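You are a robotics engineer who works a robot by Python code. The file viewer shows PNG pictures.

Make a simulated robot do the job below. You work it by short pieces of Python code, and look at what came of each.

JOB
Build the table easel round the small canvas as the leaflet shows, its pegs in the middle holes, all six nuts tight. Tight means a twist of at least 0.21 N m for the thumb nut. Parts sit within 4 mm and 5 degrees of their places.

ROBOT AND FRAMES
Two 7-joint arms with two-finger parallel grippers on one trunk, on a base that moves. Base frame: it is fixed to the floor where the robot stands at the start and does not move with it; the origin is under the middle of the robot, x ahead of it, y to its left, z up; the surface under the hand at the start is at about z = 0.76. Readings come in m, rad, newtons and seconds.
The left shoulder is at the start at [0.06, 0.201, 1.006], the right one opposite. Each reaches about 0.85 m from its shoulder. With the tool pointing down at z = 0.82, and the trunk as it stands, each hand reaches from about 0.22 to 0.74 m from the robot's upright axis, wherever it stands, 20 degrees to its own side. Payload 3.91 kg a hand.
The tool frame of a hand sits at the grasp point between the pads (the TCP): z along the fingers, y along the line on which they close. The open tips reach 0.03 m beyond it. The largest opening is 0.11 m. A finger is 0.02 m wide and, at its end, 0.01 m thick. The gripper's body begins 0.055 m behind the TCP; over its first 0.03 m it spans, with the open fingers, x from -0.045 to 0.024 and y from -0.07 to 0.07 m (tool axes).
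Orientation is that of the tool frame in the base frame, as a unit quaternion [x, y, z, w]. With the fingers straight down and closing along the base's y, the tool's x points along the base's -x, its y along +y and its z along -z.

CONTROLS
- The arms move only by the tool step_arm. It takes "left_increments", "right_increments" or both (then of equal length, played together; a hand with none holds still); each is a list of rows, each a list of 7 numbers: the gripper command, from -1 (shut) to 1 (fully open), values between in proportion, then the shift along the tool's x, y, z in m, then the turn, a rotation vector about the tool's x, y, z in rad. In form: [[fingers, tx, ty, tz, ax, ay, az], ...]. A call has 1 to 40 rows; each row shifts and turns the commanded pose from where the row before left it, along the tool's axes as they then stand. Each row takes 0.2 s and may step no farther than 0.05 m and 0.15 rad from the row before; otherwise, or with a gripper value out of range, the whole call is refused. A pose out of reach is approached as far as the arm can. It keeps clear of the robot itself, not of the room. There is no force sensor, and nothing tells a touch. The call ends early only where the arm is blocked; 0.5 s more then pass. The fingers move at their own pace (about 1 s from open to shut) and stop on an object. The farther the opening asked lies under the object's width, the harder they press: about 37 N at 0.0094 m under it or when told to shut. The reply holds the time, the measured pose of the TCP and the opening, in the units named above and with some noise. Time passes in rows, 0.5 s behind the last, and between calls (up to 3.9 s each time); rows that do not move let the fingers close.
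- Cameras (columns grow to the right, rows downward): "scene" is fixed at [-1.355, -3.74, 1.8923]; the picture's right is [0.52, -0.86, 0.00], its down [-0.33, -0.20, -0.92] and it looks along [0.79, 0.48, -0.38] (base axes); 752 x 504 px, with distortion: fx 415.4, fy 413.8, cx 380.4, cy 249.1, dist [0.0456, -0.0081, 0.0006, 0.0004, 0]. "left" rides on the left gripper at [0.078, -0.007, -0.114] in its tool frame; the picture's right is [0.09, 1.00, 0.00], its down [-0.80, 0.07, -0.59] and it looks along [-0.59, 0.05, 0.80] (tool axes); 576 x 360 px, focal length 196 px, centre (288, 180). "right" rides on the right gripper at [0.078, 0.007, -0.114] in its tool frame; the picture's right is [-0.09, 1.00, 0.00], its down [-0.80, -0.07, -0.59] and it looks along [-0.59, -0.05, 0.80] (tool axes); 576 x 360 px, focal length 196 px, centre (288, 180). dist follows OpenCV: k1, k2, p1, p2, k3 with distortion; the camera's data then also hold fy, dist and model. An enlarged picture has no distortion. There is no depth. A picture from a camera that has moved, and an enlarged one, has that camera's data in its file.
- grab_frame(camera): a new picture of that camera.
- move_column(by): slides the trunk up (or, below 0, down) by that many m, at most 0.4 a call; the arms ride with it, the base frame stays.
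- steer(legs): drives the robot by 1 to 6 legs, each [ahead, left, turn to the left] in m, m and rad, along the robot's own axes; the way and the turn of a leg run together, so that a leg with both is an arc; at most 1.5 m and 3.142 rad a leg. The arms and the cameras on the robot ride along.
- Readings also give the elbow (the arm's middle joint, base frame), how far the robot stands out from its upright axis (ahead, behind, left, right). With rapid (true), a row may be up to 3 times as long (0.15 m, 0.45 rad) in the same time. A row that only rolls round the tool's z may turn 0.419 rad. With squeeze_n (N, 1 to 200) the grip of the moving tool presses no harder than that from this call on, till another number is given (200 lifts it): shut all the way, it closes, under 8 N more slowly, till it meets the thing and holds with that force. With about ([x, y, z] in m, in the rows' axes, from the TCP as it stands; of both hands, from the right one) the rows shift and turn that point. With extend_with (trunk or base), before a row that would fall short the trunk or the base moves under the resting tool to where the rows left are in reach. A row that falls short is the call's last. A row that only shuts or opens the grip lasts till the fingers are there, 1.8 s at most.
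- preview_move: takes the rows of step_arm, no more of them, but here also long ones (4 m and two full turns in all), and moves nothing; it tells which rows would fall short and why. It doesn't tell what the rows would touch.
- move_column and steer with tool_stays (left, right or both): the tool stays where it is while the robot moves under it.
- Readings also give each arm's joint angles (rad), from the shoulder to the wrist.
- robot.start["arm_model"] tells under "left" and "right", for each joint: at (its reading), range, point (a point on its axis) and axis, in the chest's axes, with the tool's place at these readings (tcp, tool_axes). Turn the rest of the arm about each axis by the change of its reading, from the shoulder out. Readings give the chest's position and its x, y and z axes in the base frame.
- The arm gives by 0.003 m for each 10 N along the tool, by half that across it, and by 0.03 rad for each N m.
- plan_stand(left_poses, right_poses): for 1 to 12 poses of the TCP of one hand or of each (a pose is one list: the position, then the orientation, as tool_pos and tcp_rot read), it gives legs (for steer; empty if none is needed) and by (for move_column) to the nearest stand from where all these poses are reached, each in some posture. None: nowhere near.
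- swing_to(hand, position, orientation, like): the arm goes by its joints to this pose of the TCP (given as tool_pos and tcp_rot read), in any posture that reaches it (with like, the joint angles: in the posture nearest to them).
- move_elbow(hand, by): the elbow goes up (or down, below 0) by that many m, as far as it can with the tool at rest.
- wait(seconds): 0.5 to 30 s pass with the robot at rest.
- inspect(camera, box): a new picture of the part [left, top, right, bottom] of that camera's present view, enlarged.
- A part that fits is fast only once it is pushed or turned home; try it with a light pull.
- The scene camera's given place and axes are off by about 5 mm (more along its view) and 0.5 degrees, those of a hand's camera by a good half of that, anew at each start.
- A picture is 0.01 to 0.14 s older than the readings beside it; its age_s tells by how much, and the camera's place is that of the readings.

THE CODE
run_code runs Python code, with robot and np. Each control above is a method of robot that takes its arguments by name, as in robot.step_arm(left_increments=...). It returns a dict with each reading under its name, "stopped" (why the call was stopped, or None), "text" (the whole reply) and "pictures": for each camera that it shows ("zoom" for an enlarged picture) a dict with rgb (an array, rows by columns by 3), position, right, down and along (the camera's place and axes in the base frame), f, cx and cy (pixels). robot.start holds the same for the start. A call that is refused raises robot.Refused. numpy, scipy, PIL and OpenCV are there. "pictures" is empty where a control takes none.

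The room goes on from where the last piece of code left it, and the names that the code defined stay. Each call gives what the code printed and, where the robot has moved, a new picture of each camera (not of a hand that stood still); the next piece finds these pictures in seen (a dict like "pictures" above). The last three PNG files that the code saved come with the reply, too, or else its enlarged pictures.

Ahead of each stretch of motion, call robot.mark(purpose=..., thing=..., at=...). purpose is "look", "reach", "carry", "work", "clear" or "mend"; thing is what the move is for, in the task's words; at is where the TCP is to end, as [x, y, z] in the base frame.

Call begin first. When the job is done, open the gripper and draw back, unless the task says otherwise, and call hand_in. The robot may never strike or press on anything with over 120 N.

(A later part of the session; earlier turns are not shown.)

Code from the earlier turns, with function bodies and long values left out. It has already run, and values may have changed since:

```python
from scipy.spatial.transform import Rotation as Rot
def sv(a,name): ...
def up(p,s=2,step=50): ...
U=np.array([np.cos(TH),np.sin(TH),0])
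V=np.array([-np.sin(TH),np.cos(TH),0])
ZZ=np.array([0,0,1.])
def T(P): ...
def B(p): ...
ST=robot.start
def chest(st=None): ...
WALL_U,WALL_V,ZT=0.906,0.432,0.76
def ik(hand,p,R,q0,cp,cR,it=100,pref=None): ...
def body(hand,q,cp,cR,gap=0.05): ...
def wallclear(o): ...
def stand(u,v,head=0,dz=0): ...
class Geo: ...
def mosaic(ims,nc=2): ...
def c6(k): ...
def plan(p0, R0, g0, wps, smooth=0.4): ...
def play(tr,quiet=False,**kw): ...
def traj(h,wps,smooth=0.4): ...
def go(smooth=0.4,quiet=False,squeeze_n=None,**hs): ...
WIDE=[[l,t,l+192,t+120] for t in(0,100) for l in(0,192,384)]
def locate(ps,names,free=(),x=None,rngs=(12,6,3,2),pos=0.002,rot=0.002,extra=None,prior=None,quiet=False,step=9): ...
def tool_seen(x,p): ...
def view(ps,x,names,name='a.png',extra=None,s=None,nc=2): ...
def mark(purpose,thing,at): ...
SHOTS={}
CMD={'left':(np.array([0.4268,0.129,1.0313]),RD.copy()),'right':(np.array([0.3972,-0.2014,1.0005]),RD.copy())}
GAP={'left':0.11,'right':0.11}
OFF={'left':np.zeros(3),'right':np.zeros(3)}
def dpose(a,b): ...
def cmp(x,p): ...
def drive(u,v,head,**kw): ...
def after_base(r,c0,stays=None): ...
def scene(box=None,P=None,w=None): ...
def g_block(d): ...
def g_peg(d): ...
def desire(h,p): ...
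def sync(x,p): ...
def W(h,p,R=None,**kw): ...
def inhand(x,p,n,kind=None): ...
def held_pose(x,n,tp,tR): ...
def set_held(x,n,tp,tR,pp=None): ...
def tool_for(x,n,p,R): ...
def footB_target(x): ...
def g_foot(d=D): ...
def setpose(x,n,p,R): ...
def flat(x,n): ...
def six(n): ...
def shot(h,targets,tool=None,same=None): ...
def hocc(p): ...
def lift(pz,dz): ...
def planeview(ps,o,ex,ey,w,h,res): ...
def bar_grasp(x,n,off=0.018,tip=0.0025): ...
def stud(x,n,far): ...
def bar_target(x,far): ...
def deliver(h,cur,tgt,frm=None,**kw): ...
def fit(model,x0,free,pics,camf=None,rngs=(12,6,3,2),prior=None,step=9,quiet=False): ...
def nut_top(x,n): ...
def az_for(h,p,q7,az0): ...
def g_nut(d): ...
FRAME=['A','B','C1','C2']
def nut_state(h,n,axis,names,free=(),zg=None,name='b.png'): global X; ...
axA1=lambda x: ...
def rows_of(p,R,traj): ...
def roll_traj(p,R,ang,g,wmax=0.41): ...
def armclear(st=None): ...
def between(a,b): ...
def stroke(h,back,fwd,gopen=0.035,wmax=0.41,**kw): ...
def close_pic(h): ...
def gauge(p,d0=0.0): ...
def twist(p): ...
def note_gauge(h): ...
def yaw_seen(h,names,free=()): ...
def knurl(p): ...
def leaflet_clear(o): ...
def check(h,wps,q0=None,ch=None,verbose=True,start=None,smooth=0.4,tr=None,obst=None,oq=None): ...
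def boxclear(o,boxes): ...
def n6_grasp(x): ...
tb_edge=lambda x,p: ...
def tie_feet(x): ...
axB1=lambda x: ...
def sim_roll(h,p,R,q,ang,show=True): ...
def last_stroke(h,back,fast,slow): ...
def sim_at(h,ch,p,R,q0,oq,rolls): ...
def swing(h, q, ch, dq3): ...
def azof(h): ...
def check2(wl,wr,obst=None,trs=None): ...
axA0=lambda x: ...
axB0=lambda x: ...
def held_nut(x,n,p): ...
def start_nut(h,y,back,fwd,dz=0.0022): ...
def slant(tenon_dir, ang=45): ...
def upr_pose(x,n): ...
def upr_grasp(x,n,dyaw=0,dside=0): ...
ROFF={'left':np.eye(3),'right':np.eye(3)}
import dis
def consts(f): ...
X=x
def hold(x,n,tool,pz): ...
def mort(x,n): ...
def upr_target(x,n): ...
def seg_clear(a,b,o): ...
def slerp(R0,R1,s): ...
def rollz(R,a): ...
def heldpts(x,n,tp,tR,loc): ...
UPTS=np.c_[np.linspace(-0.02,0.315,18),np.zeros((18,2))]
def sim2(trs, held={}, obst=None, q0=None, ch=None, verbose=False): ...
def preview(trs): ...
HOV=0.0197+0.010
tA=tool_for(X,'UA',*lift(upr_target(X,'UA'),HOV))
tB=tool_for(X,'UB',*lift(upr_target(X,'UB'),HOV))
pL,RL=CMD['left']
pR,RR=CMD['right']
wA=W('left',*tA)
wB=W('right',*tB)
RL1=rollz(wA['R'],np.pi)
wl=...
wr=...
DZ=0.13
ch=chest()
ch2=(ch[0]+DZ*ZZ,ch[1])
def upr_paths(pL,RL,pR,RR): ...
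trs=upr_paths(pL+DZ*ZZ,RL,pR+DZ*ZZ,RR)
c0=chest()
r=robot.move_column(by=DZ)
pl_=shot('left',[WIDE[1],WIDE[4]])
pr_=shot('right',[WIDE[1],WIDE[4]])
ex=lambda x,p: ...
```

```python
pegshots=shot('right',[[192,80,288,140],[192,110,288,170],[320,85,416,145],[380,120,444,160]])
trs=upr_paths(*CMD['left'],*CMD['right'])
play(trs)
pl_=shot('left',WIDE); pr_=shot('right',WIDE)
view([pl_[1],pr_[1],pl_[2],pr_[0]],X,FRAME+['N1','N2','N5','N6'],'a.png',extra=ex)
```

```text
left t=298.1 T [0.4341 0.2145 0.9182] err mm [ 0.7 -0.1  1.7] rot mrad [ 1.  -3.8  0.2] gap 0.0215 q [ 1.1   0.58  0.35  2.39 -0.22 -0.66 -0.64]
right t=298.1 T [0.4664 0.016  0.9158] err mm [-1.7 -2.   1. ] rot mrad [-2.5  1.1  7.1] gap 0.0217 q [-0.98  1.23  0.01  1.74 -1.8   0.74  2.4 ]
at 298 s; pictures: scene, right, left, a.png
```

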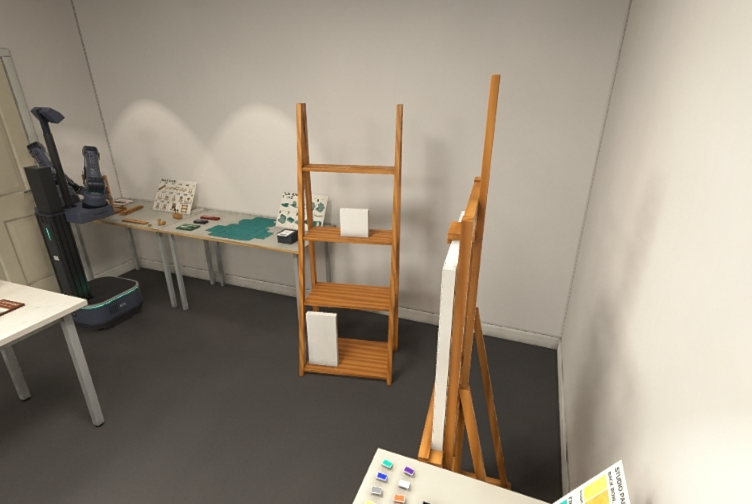

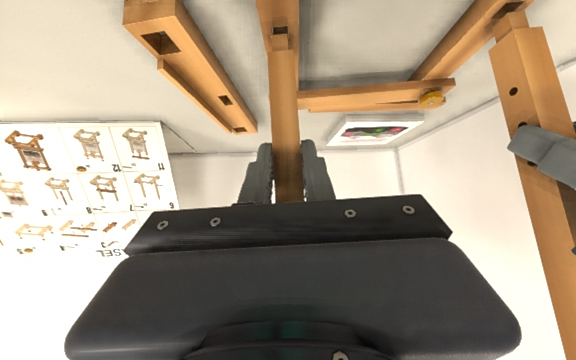

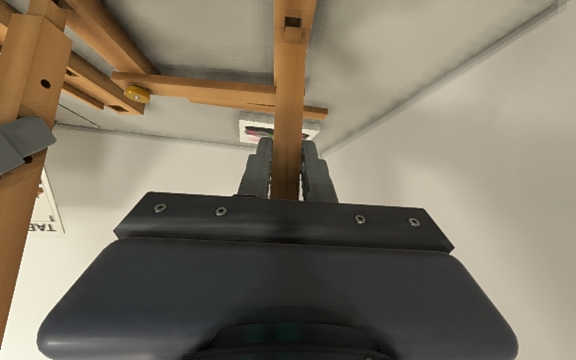

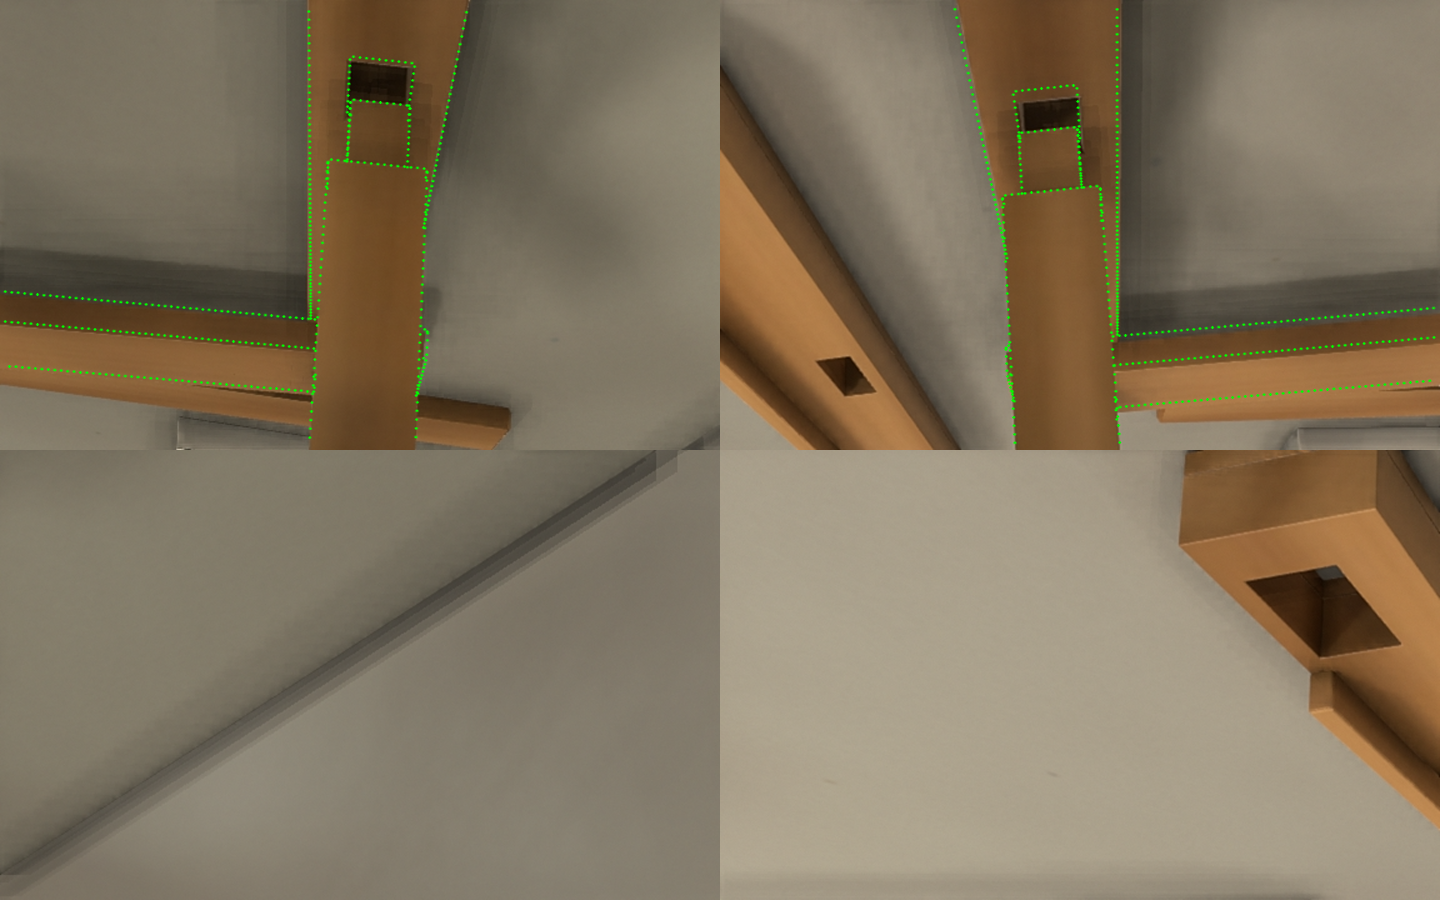

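```python
pl2=shot('left',[[244,0,340,60],[0,0,96,60],[0,60,96,120],[0,115,96,175]],same=pl_[0]); pr2=shot('right',[[232,5,328,65],[470,0,566,60],[480,60,576,120]],same=pr_[0])
PL=[pl_[0],pl_[1],pl_[3]]+pl2; PR=[pr_[0],pr_[1],pr_[2],pr_[5]]+pr2
exb=lambda x,p: inhand(x,PL[0],'UA')+inhand(x,PR[0],'UB')
pri={k:(0.004 if 'hr' in k else 0.0005) for n in('UA','UB') for k in c6(n+'h')}
pri.update({n+k:(0.004 if k=='a' else 0.0008) for n in('A','B','C2') for k in 'uva'})
x=locate(PL+PR,['A','B','C2','N1','N6','LD','CV'],list(pri),extra=exb,prior=pri)
view([pl2[0],pr2[0],pl2[1],pr2[1],pl2[2],pr2[2]],x,FRAME+['N1','N2','N5','N6'],'a.png',extra=exb)
for n,p in(('UA',PL[0]),('UB',PR[0])):
    cmp(x,p); print(n,dpose(held_pose(x,n,*tool_seen(x,p)),upr_target(x,n)))
```

```text
fit n=2814 med|r|=0.25 in1px=0.91 s108rx=0.0001(0.0004) s108ry=-0.0025(0.0003) s108rz=0.0012(0.0004) s108tx=0.0002(0.0001) s108ty=-0.0006(0.0002) s108tz=-0.0018(0.0001) s109rx=0.0007(0.0003) s109ry=-0.0007(0.0004) s109rz=-0.0010(0.0004) s109tx=-0.0026(0.0001) s109ty=-0.0027(0.0001) s109tz=-0.0004(0.0001) UAhrx=-0.0035(0.0008) UAhry=0.0032(0.0007) UAhrz=-0.0044(0.0008) UAhtx=0.0614(0.0000) UAhty=-0.0005(0.0000) UAhtz=0.0910(0.0001) UBhrx=-0.0034(0.0008) UBhry=0.0036(0.0008) UBhrz=-0.0030(0.0008) UBhtx=0.0593(0.0000) UBhty=-0.0000(0.0000) UBhtz=0.0893(0.0001) Au=0.4531(0.0001) Av=0.2172(0.0001) Aa=0.1657(0.0009) Bu=0.4859(0.0001) Bv=0.0217(0.0001) Ba=-2.9801(0.0008) C2u=0.5737(0.0001) C2v=0.1383(0.0002) C2a=1.7344(0.0009)
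vs cmd: seen [-1.4 -0.6  0.3] [ 0.7 -6.2  1.3]  camdata [2.7 0.8 2.5] [ 1.6 -8.2  2.2]  reading [ 0.7 -0.1  1.7] [ 1.  -3.8  0.2]
UA (array([ 0.4,  0.6, 28.2]), array([-0.7, -2.5, 12.3]))
vs cmd: seen [-4.6 -0.8  0.4] [-1.9  0.3  6.1]  camdata [-2.3 -0.8  0.3] [-0.3  1.4  5.2]  reading [-1.7 -2.   1. ] [-2.5  1.1  7.1]
UB (array([-1.8, -1. , 29.2]), array([ 0.7, -0.6, 13.4]))
at 298 s; pictures: a.png
```

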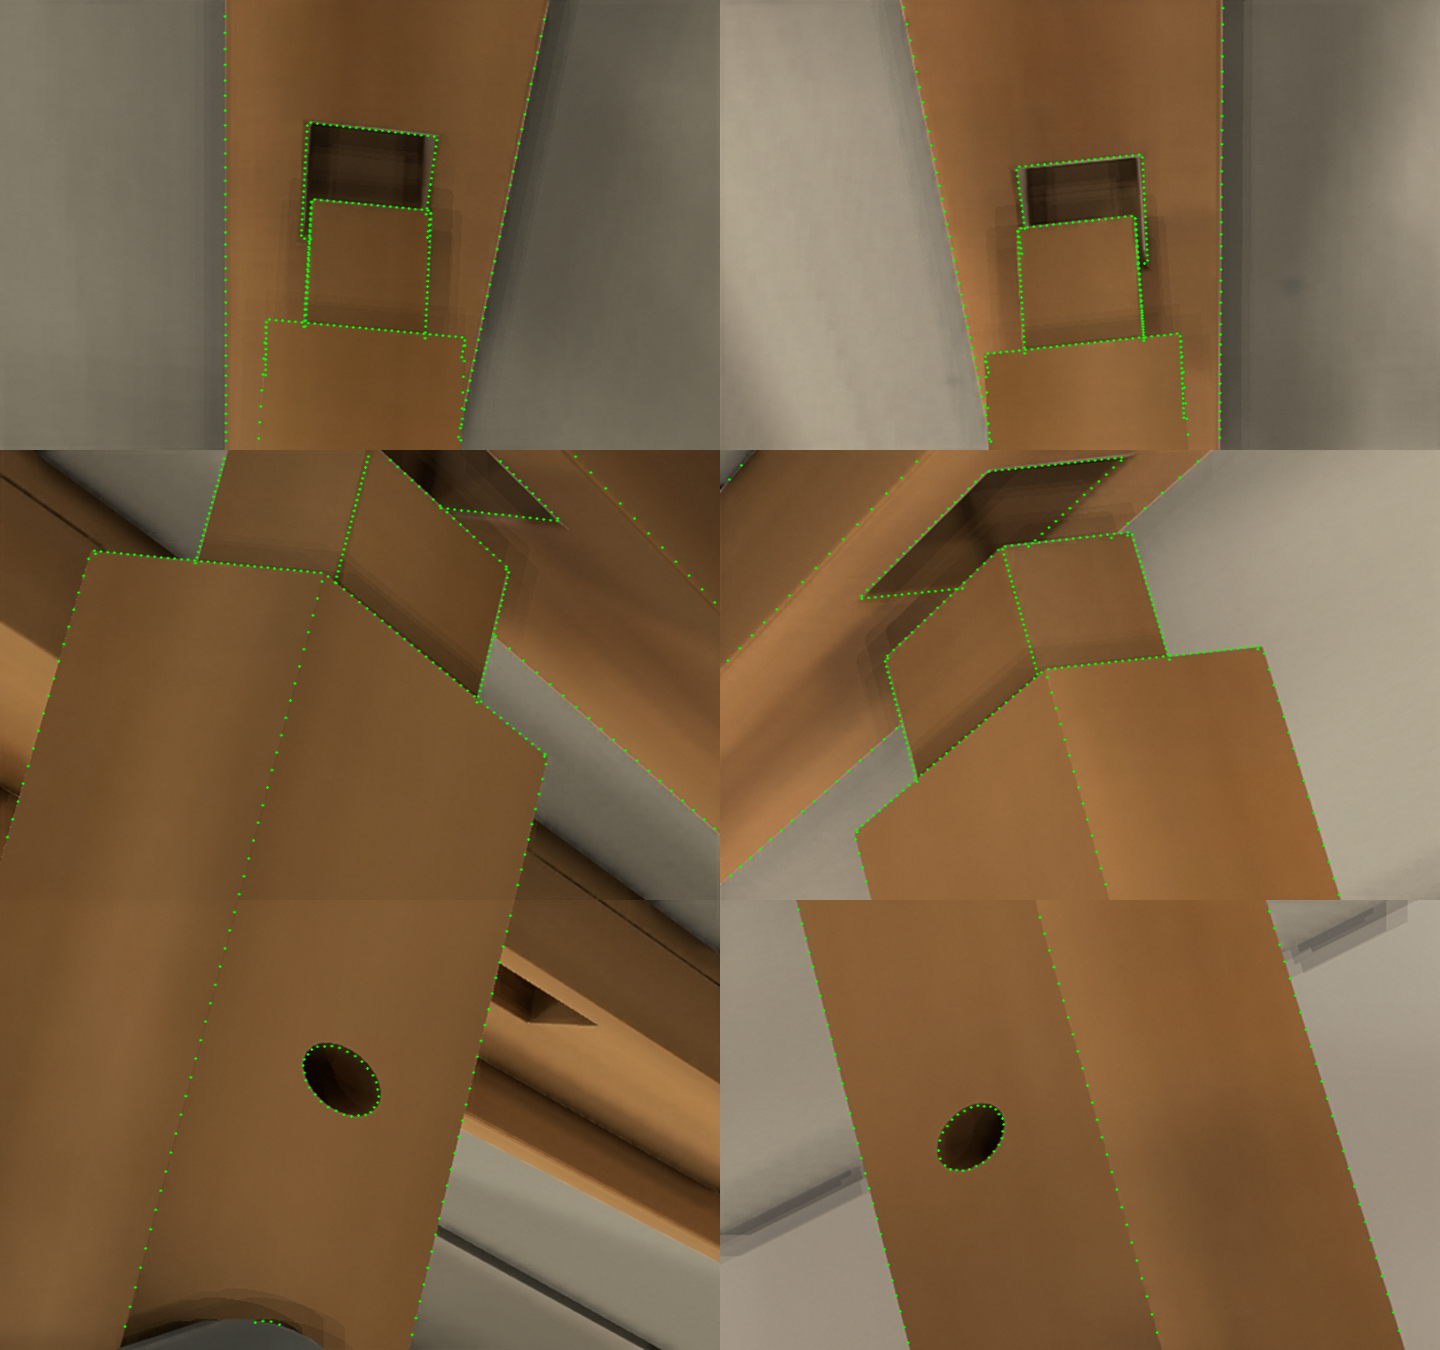

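```python
X=x; sync(x,PL[0]); sync(x,PR[0])
def upr_look(x0,extra_names=('A','B','C2','N1','N6','LD','CV')):
    global PL,PR,pl2,pr2,exb
    pl_=shot('left',[WIDE[0],WIDE[1],WIDE[3]]); pr_=shot('right',[WIDE[0],WIDE[1],WIDE[2],WIDE[5]])
    pl2=shot('left',[[244,0,340,60],[0,0,96,60],[0,60,96,120]],same=pl_[0]); pr2=shot('right',[[232,5,328,65],[470,0,566,60],[480,60,576,120]],same=pr_[0])
    PL=pl_+pl2; PR=pr_+pr2
    exb=lambda x,p: inhand(x,PL[0],'UA')+inhand(x,PR[0],'UB')
    pri={k:(0.004 if 'hr' in k else 0.0005) for n in('UA','UB') for k in c6(n+'h')}
    pri.update({n+k:(0.004 if k=='a' else 0.0008) for n in('A','B','C2') for k in 'uva'})
    x=locate(PL+PR,list(extra_names),list(pri),x=x0,extra=exb,prior=pri,quiet=True)
    view([pl2[0],pr2[0],pl2[1],pr2[1]],x,FRAME+['N1','N2','N5','N6'],'a.png',extra=exb)
    for n,p in(('UA',PL[0]),('UB',PR[0])):
        cmp(x,p); print(n,dpose(held_pose(x,n,*tool_seen(x,p)),upr_target(x,n)),[round(x[k],4) for k in c6(n+'h')])
    return x
def upr_to(dz,**kw): return {h:[deliver(h,held_pose(X,n,*tool_seen(X,p)),lift(upr_target(X,n),dz),**kw)] for h,n,p in(('left','UA',PL[0]),('right','UB',PR[0]))}
w=upr_to(0.0212,v=0.03); mark('carry','uprights',w['left'][0]['p']); go(**w)
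x=upr_look(X)
```

```text
left t=299.4 T [0.436  0.2141 0.9117] err mm [ 2.7 -0.2  2.2] rot mrad [ 0.8 -6.2  6.3] gap 0.0215 q [ 1.1   0.6   0.35  2.38 -0.23 -0.66 -0.64]
right t=299.4 T [0.4675 0.0188 0.9073] err mm [-2.4 -0.4  0.5] rot mrad [-2.9  3.9  2.5] gap 0.0217 q [-0.98  1.25  0.01  1.72 -1.78  0.75  2.4 ]
vs cmd: seen [-1.1 -1.   0.6] [-0.8 -7.7  5.5]  camdata [3.2 0.7 3.3] [ 0.9 -7.1  4.2]  reading [ 2.7 -0.2  2.2] [ 0.8 -6.2  6.3]
UA (array([ 0.5, -0.4, 21.6]), array([-1.9, -0.5,  5.9])) [-0.0038, 0.0041, -0.0053, 0.0614, -0.0005, 0.091]
vs cmd: seen [-5.1 -0.7  0.6] [-3.3  3.7  2.2]  camdata [-3.2  0.   1. ] [-3.1  6.6  2. ]  reading [-2.4 -0.4  0.5] [-2.9  3.9  2.5]
UB (array([-1.2, -0.1, 21.4]), array([-0.4,  4.4, -3.1])) [-0.0047, 0.0044, -0.0027, 0.0593, 0.0, 0.0893]
at 299 s; pictures: scene, right, left, a.png
```

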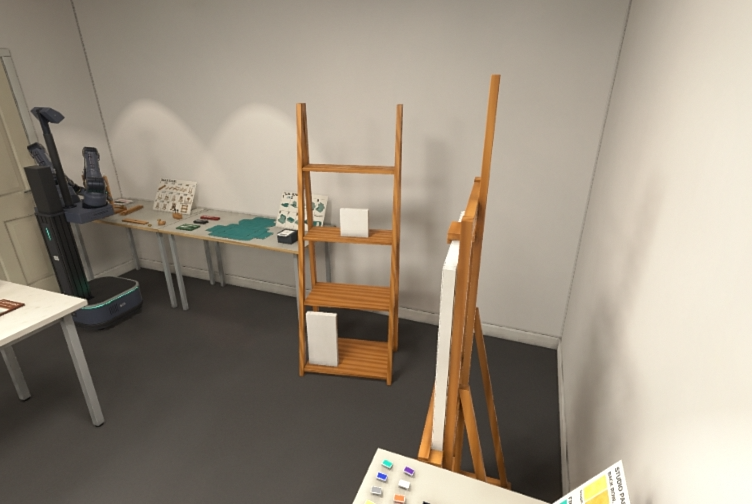

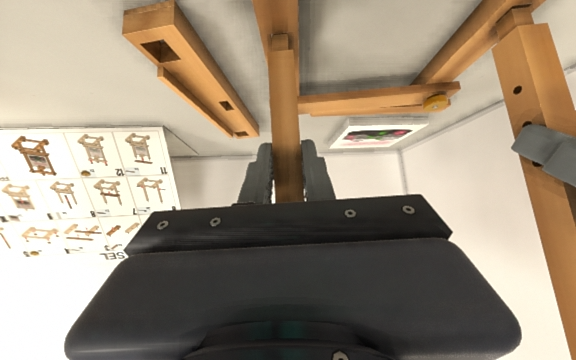

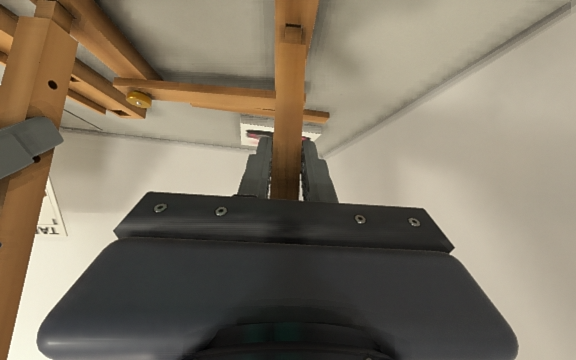

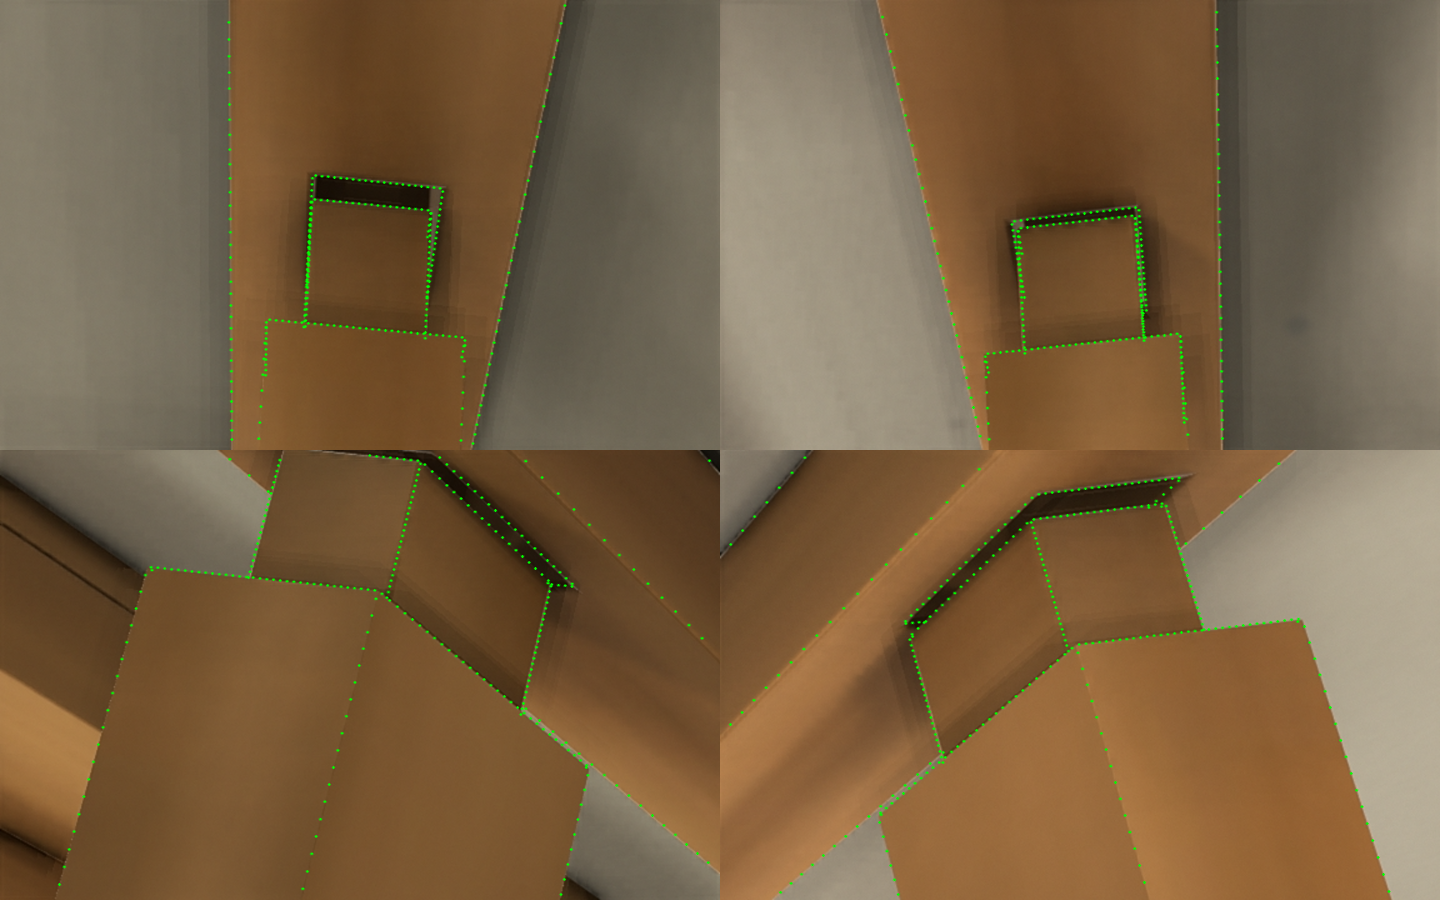

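```python
X=x; sync(x,PL[0]); sync(x,PR[0])
def tip_err(n,p):
    hp,hR=held_pose(X,n,*tool_seen(X,p)); return hp-hR[:,0]*X['uTL']-upr_target(X,n)[0]
w={}
for h,n,p in(('left','UA',PL[0]),('right','UB',PR[0])):
    e=tip_err(n,p); d=-(e-ZZ*e[2]); print(T(e)*1000)
    w[h]=[dict(p=CMD[h][0]+d*1.1,t=0.4),dict(p=CMD[h][0]+d*1.1-ZZ*(e[2]+0.006),v=0.015)]
mark('work','uprights',w['left'][-1]['p']); go(smooth=0.2,**w)
x=upr_look(X)
```

```text
[ 0.4665 -0.4443  1.9919]
[-1.2878 -0.0819  1.699 ]
left t=300.8 T [0.433  0.2144 0.9028] err mm [ 0.2 -0.4  1.3] rot mrad [-0.3 -6.2  3.7] gap 0.0215 q [ 1.1   0.64  0.34  2.37 -0.25 -0.68 -0.65]
right t=300.8 T [0.4697 0.0197 0.8999] err mm [-1.7  0.4  0.7] rot mrad [-1.  12.   3.4] gap 0.0217 q [-0.97  1.27  0.01  1.71 -1.79  0.74  2.41]
vs cmd: seen [-0.7 -0.7  0.2] [-1.8 -8.4  3.7]  camdata [2.6 0.4 3.1] [-2.3 -7.7  5.3]  reading [ 0.2 -0.4  1.3] [-0.3 -6.2  3.7]
UA (array([ 0. ,  0.2, 13.3]), array([-2.1, -0.9,  6. ])) [-0.0052, 0.0043, -0.0054, 0.0614, -0.0005, 0.0909]
vs cmd: seen [-3.9 -1.2  0.6] [-1.5 10.5  2.7]  camdata [-0.9 -1.4  0.9] [-0.   9.1  1. ]  reading [-1.7  0.4  0.7] [-1.  12.   3.4]
UB (array([ 0.5, -0.2, 13.5]), array([ 0.6, 10.5, -3.2])) [-0.0035, 0.0038, -0.0028, 0.0593, -0.0, 0.0894]
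at 301 s; pictures: scene, right, left, a.png
```

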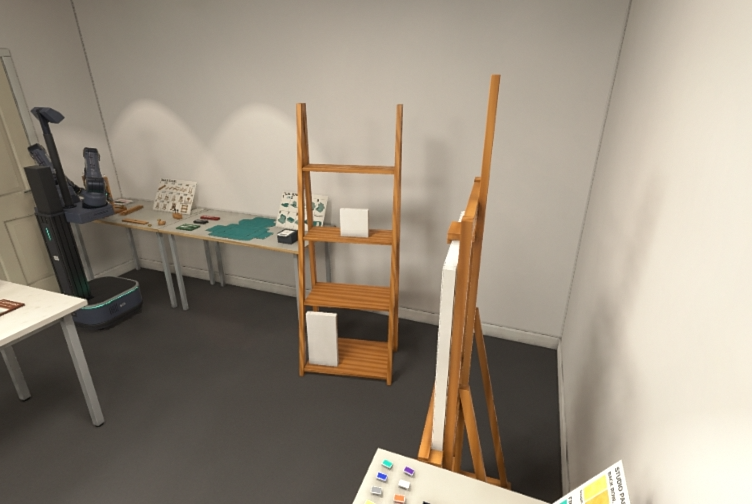

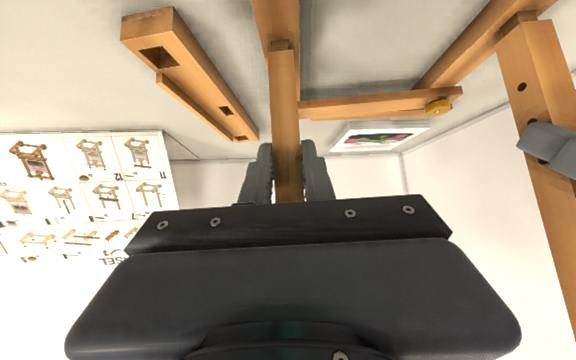

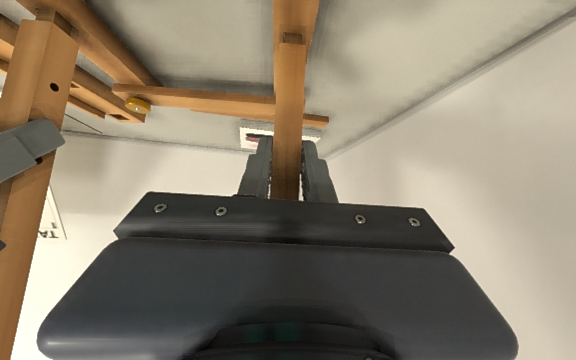

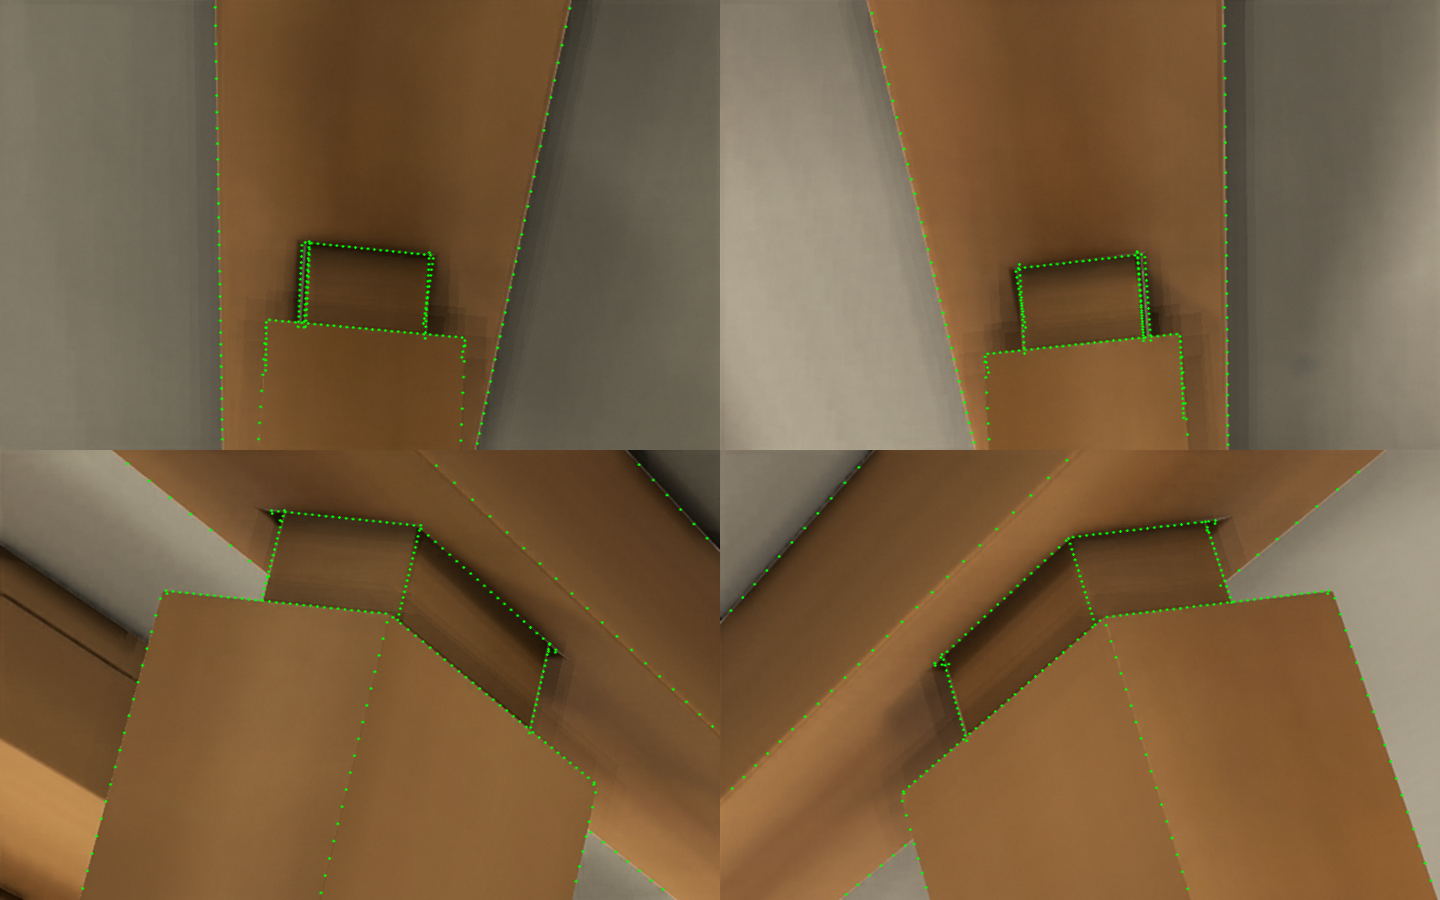

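```python
X=x; sync(x,PL[0]); sync(x,PR[0])
w={'left':[dict(p=CMD['left'][0]-ZZ*0.0153,v=0.02)],'right':[dict(p=CMD['right'][0]-ZZ*0.0155-0.0008*U,R=Rot.from_rotvec(-0.005*V).as_matrix()@CMD['right'][1],v=0.02)]}
mark('work','uprights',w['left'][-1]['p']); go(smooth=0.2,**w)
x=upr_look(X)
```

```text
left t=302.0 T [0.4337 0.2149 0.8896] err mm [0.9 0.2 3.4] rot mrad [ 2.3 -8.1  2.5] gap 0.0215 q [ 1.1   0.69  0.32  2.35 -0.26 -0.72 -0.66]
right t=302.0 T [0.4682 0.0194 0.8877] err mm [-2.4  0.1  4. ] rot mrad [1.4 4.4 2.2] gap 0.0217 q [-0.97  1.31  0.    1.7  -1.84  0.75  2.47]
vs cmd: seen [-0.2 -0.8  2.5] [ 1.2 -8.9  2. ]  camdata [3.5 0.6 4.6] [ 3.4 -9.4  1.7]  reading [0.9 0.2 3.4] [ 2.3 -8.1  2.5]
UA (array([0.3, 0.4, 0.5]), array([2.3, 0.3, 3.6])) [-0.0064, 0.0058, -0.0043, 0.0615, -0.0004, 0.0906]
vs cmd: seen [-4.  -1.1  2.7] [1.6 3.4 1.6]  camdata [-1.9  0.6  2.8] [3.5 2.4 1.2]  reading [-2.4  0.1  4. ] [1.4 4.4 2.2]
UB (array([0.9, 0. , 0.2]), array([ 3.5, -3.3, -6.2])) [-0.0021, 0.0022, -0.0021, 0.0593, -0.0001, 0.0895]
at 302 s; pictures: scene, right, left, a.png
```

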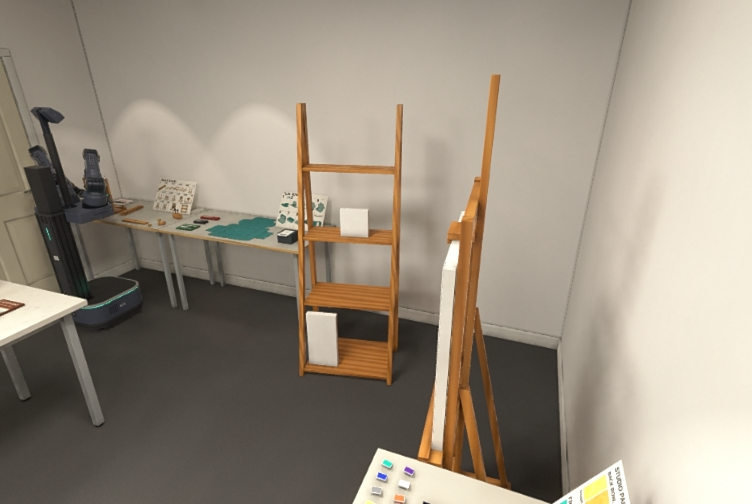

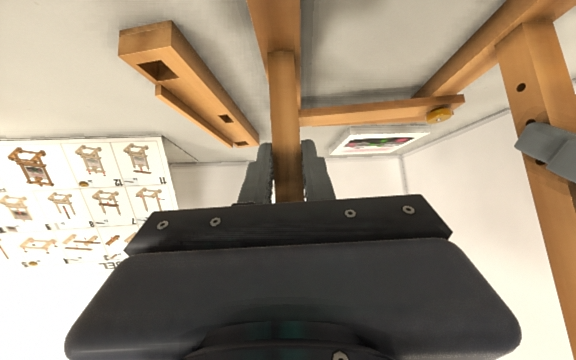

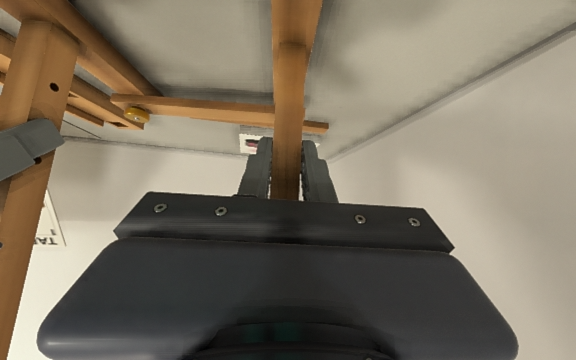

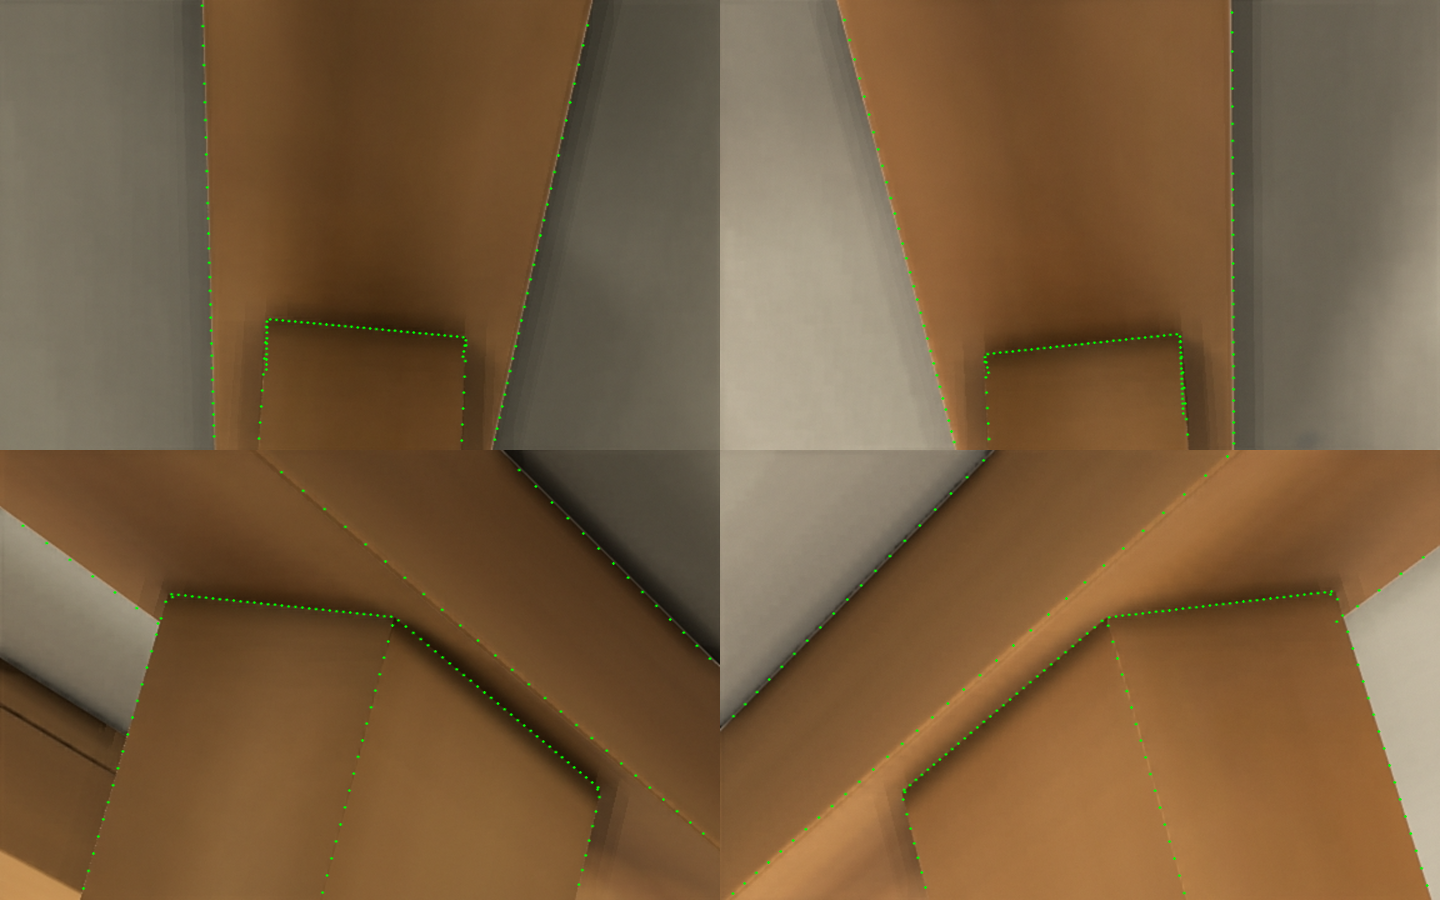

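```python
X=x
zl=CMD['left'][0].copy(); zr=CMD['right'][0].copy()
mark('work','uprights',zl)
go(smooth=0.2,left=[dict(p=zl-ZZ*0.004,t=0.4),dict(t=0.4)],right=[dict(p=zr-ZZ*0.004,t=0.4),dict(t=0.4)])
x=upr_look(X)
go(smooth=0.2,left=[dict(p=zl+ZZ*0.0045,t=0.6)],right=[dict(p=zr,t=0.6)])
x=upr_look(X)
```

```text
left t=303.1 T [0.433  0.2145 0.8901] err mm [ 0.3 -0.2  7.9] rot mrad [  4.  -17.1   3.3] gap 0.0215 q [ 1.1   0.7   0.32  2.35 -0.27 -0.72 -0.66]
right t=303.1 T [0.4679 0.0196 0.8875] err mm [-2.6  0.3  7.8] rot mrad [ 1.3 -6.4  2.2] gap 0.0217 q [-0.98  1.32  0.    1.69 -1.84  0.76  2.47]
vs cmd: seen [-1.8 -0.7  1.2] [  3.9 -17.2   2.6]  camdata [2.1 1.4 9.5] [  4.8 -15.9   3.2]  reading [ 0.3 -0.2  7.9] [  4.  -17.1   3.3]
UA (array([-0.5,  1. , -5. ]), array([ 4.4, -8.8,  2.3])) [-0.0056, 0.0052, -0.0045, 0.0617, -0.0004, 0.0909]
vs cmd: seen [-5.1 -0.4  1.1] [ 0.2 -6.1  1.6]  camdata [-2.5 -0.7  6.1] [ 2.7 -6.6  1.9]  reading [-2.6  0.3  7.8] [ 1.3 -6.4  2.2]
UB (array([ 0.4,  0.2, -5.2]), array([ -0.7, -10.1,  -7.8])) [-0.001, 0.0053, -0.0043, 0.0597, -0.0002, 0.0892]
left t=305.0 T [0.4348 0.2143 0.8918] err mm [ 2.1 -0.5  1.1] rot mrad [ 2.4 -5.5  2.3] gap 0.0215 q [ 1.09  0.68  0.32  2.35 -0.25 -0.71 -0.66]
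right t=305.0 T [0.4686 0.0196 0.8875] err mm [-1.9  0.3  3.8] rot mrad [ 1.3 -1.9  2.1] gap 0.0217 q [-0.98  1.31  0.    1.7  -1.84  0.76  2.47]
vs cmd: seen [-0.2 -0.7 -0.1] [ 1.1 -6.6  2. ]  camdata [3.  1.  1.5] [ 0.4 -3.8  4. ]  reading [ 2.1 -0.5  1.1] [ 2.4 -5.5  2.3]
UA (array([0.1, 0.3, 2.4]), array([2.1, 2.9, 3.2])) [-0.0063, 0.0061, -0.0042, 0.0616, -0.0004, 0.0905]
vs cmd: seen [-3.8 -0.7  2.6] [ 0.9 -1.6  1.7]  camdata [-2.3 -0.6  2.5] [ 1.4 -2.7  1.4]  reading [-1.9  0.3  3.8] [ 1.3 -1.9  2.1]
UB (array([1.1, 0. , 0.1]), array([-1.1, -3.5, -6.1])) [-0.0003, 0.0076, -0.0047, 0.0598, -0.0002, 0.0892]
at 305 s; pictures: scene, a.png
```

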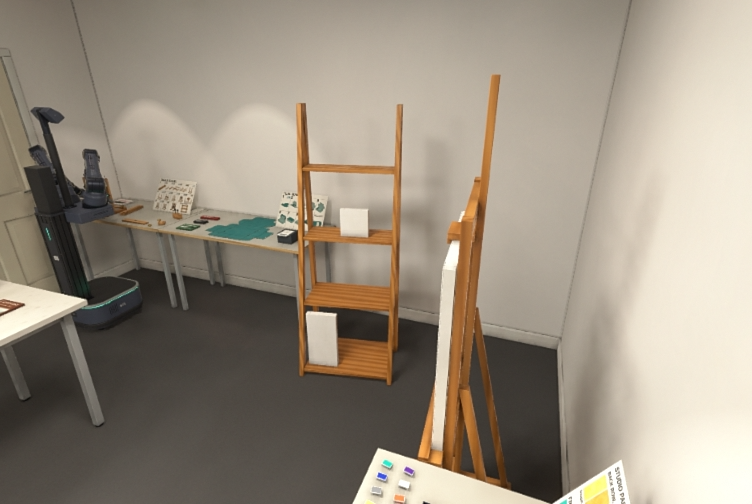

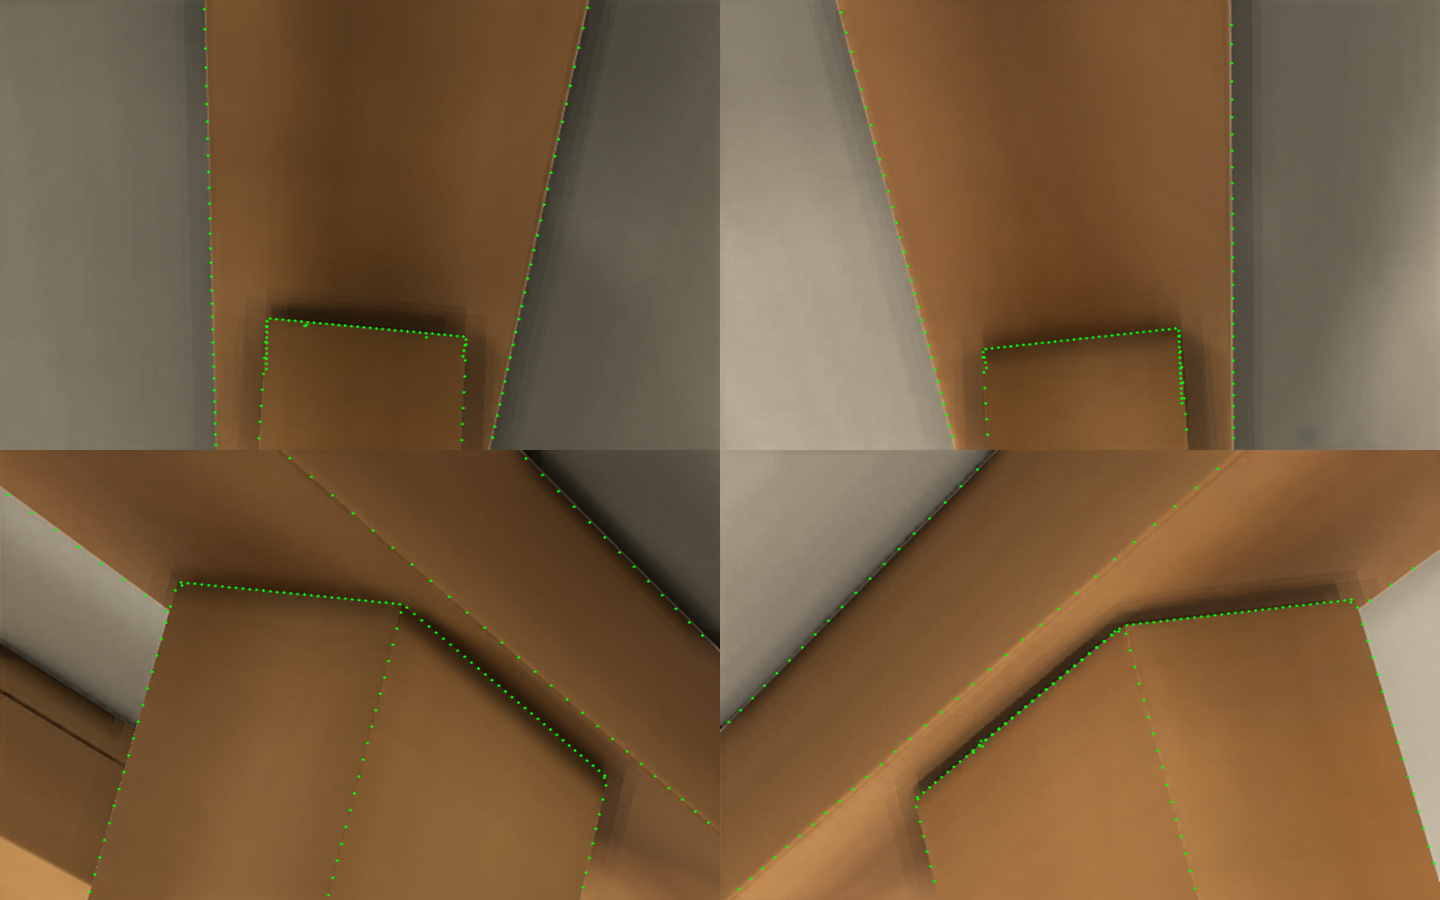

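```python
mark('work','uprights',zl)
go(smooth=0.2,left=[dict(p=zl+0.001*ZZ,t=0.4)],right=[dict(p=zr+0.001*ZZ,t=0.4)])
x=upr_look(X)
dis.dis(g_peg) if False else None
def g_peg(d):
    return Geo().cylinder([0,0,0.001],[0,0,d['gH']-0.001],d['gR']).cylinder([0,0,-0.004],[0,0,-d['gL']+0.003],d['gr'])
print([ (k,len(v)) for k,v in SHOTS.items() if int(k[1:])>=98])
sv(mosaic([up(p,1.25) for p in pegshots[:2]+[SHOTS['s100'][0],SHOTS['s100'][1]]],2),'b.png')
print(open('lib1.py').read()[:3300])
```

```text
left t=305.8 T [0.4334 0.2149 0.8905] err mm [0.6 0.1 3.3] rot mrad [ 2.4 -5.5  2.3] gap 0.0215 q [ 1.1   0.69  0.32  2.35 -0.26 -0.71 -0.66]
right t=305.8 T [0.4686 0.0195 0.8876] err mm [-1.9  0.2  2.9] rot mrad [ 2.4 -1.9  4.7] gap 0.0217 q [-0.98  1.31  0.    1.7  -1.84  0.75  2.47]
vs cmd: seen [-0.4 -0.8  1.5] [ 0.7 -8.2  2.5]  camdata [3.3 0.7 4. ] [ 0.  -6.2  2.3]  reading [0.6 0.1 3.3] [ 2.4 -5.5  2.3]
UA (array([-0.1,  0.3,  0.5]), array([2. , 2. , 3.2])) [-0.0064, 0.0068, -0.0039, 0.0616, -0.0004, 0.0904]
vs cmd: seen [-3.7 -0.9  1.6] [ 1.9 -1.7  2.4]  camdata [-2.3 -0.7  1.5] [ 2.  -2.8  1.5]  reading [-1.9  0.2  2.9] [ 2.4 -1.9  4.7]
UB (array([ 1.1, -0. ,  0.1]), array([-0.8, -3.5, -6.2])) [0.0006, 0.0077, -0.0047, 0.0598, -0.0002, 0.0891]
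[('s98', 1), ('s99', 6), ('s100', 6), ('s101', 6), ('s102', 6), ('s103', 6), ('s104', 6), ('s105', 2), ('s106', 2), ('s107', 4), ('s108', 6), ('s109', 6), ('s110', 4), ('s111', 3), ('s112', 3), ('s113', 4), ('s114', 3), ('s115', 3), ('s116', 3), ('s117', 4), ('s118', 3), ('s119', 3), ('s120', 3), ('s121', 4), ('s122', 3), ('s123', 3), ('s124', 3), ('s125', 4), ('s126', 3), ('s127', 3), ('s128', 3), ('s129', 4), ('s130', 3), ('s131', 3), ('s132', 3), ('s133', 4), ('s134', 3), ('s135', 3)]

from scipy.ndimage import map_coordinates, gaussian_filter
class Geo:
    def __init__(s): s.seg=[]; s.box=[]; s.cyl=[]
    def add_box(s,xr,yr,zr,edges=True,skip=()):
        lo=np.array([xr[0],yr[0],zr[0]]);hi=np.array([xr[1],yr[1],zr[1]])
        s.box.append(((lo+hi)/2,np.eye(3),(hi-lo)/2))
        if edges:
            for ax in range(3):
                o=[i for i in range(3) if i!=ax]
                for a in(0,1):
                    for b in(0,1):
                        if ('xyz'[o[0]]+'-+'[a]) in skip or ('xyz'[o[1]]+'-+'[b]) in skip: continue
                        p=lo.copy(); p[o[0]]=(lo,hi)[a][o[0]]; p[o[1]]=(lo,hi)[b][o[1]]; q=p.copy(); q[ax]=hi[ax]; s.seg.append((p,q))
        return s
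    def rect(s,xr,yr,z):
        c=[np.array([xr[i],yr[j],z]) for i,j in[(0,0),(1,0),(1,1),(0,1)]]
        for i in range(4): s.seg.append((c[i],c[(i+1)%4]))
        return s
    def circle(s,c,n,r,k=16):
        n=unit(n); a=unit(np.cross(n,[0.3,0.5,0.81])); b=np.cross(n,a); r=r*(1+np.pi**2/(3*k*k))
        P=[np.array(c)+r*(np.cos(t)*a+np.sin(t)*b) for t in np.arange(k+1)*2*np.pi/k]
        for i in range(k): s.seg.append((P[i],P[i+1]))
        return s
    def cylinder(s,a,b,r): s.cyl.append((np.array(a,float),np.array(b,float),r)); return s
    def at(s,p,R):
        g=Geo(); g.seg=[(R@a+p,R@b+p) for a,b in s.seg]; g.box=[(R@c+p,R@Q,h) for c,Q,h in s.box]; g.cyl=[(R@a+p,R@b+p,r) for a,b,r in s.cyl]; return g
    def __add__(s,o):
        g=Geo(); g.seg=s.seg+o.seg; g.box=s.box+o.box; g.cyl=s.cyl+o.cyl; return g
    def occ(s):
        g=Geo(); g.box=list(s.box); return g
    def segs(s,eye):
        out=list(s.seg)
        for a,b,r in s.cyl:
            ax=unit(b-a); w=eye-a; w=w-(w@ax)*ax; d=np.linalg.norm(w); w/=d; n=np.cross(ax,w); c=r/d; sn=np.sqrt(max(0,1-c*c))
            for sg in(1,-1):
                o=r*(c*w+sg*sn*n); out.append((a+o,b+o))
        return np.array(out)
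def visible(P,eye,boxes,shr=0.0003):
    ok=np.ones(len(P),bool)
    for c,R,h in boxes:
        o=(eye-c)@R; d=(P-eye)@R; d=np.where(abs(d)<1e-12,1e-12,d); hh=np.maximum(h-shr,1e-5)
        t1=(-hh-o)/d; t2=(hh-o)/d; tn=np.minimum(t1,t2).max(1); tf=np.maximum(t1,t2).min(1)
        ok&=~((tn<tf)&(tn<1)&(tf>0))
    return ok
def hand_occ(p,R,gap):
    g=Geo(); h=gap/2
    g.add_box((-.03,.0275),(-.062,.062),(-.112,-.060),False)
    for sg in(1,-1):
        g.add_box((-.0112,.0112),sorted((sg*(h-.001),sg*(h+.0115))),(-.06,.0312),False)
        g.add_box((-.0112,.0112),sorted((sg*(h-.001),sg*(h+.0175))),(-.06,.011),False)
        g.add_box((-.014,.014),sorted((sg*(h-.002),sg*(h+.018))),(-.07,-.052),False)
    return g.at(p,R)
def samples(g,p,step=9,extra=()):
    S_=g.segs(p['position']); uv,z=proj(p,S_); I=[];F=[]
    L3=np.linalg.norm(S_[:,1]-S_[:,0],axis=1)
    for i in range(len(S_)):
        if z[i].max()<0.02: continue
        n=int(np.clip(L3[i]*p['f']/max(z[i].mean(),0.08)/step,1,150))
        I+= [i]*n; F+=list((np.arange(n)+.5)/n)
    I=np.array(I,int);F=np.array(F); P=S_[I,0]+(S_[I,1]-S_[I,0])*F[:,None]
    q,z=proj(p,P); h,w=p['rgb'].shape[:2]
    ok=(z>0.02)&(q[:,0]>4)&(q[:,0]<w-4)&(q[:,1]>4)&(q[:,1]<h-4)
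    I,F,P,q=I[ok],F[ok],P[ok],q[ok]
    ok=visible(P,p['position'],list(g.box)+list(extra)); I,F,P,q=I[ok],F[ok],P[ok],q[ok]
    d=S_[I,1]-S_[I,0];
at 306 s; pictures: scene, a.png, b.png
```

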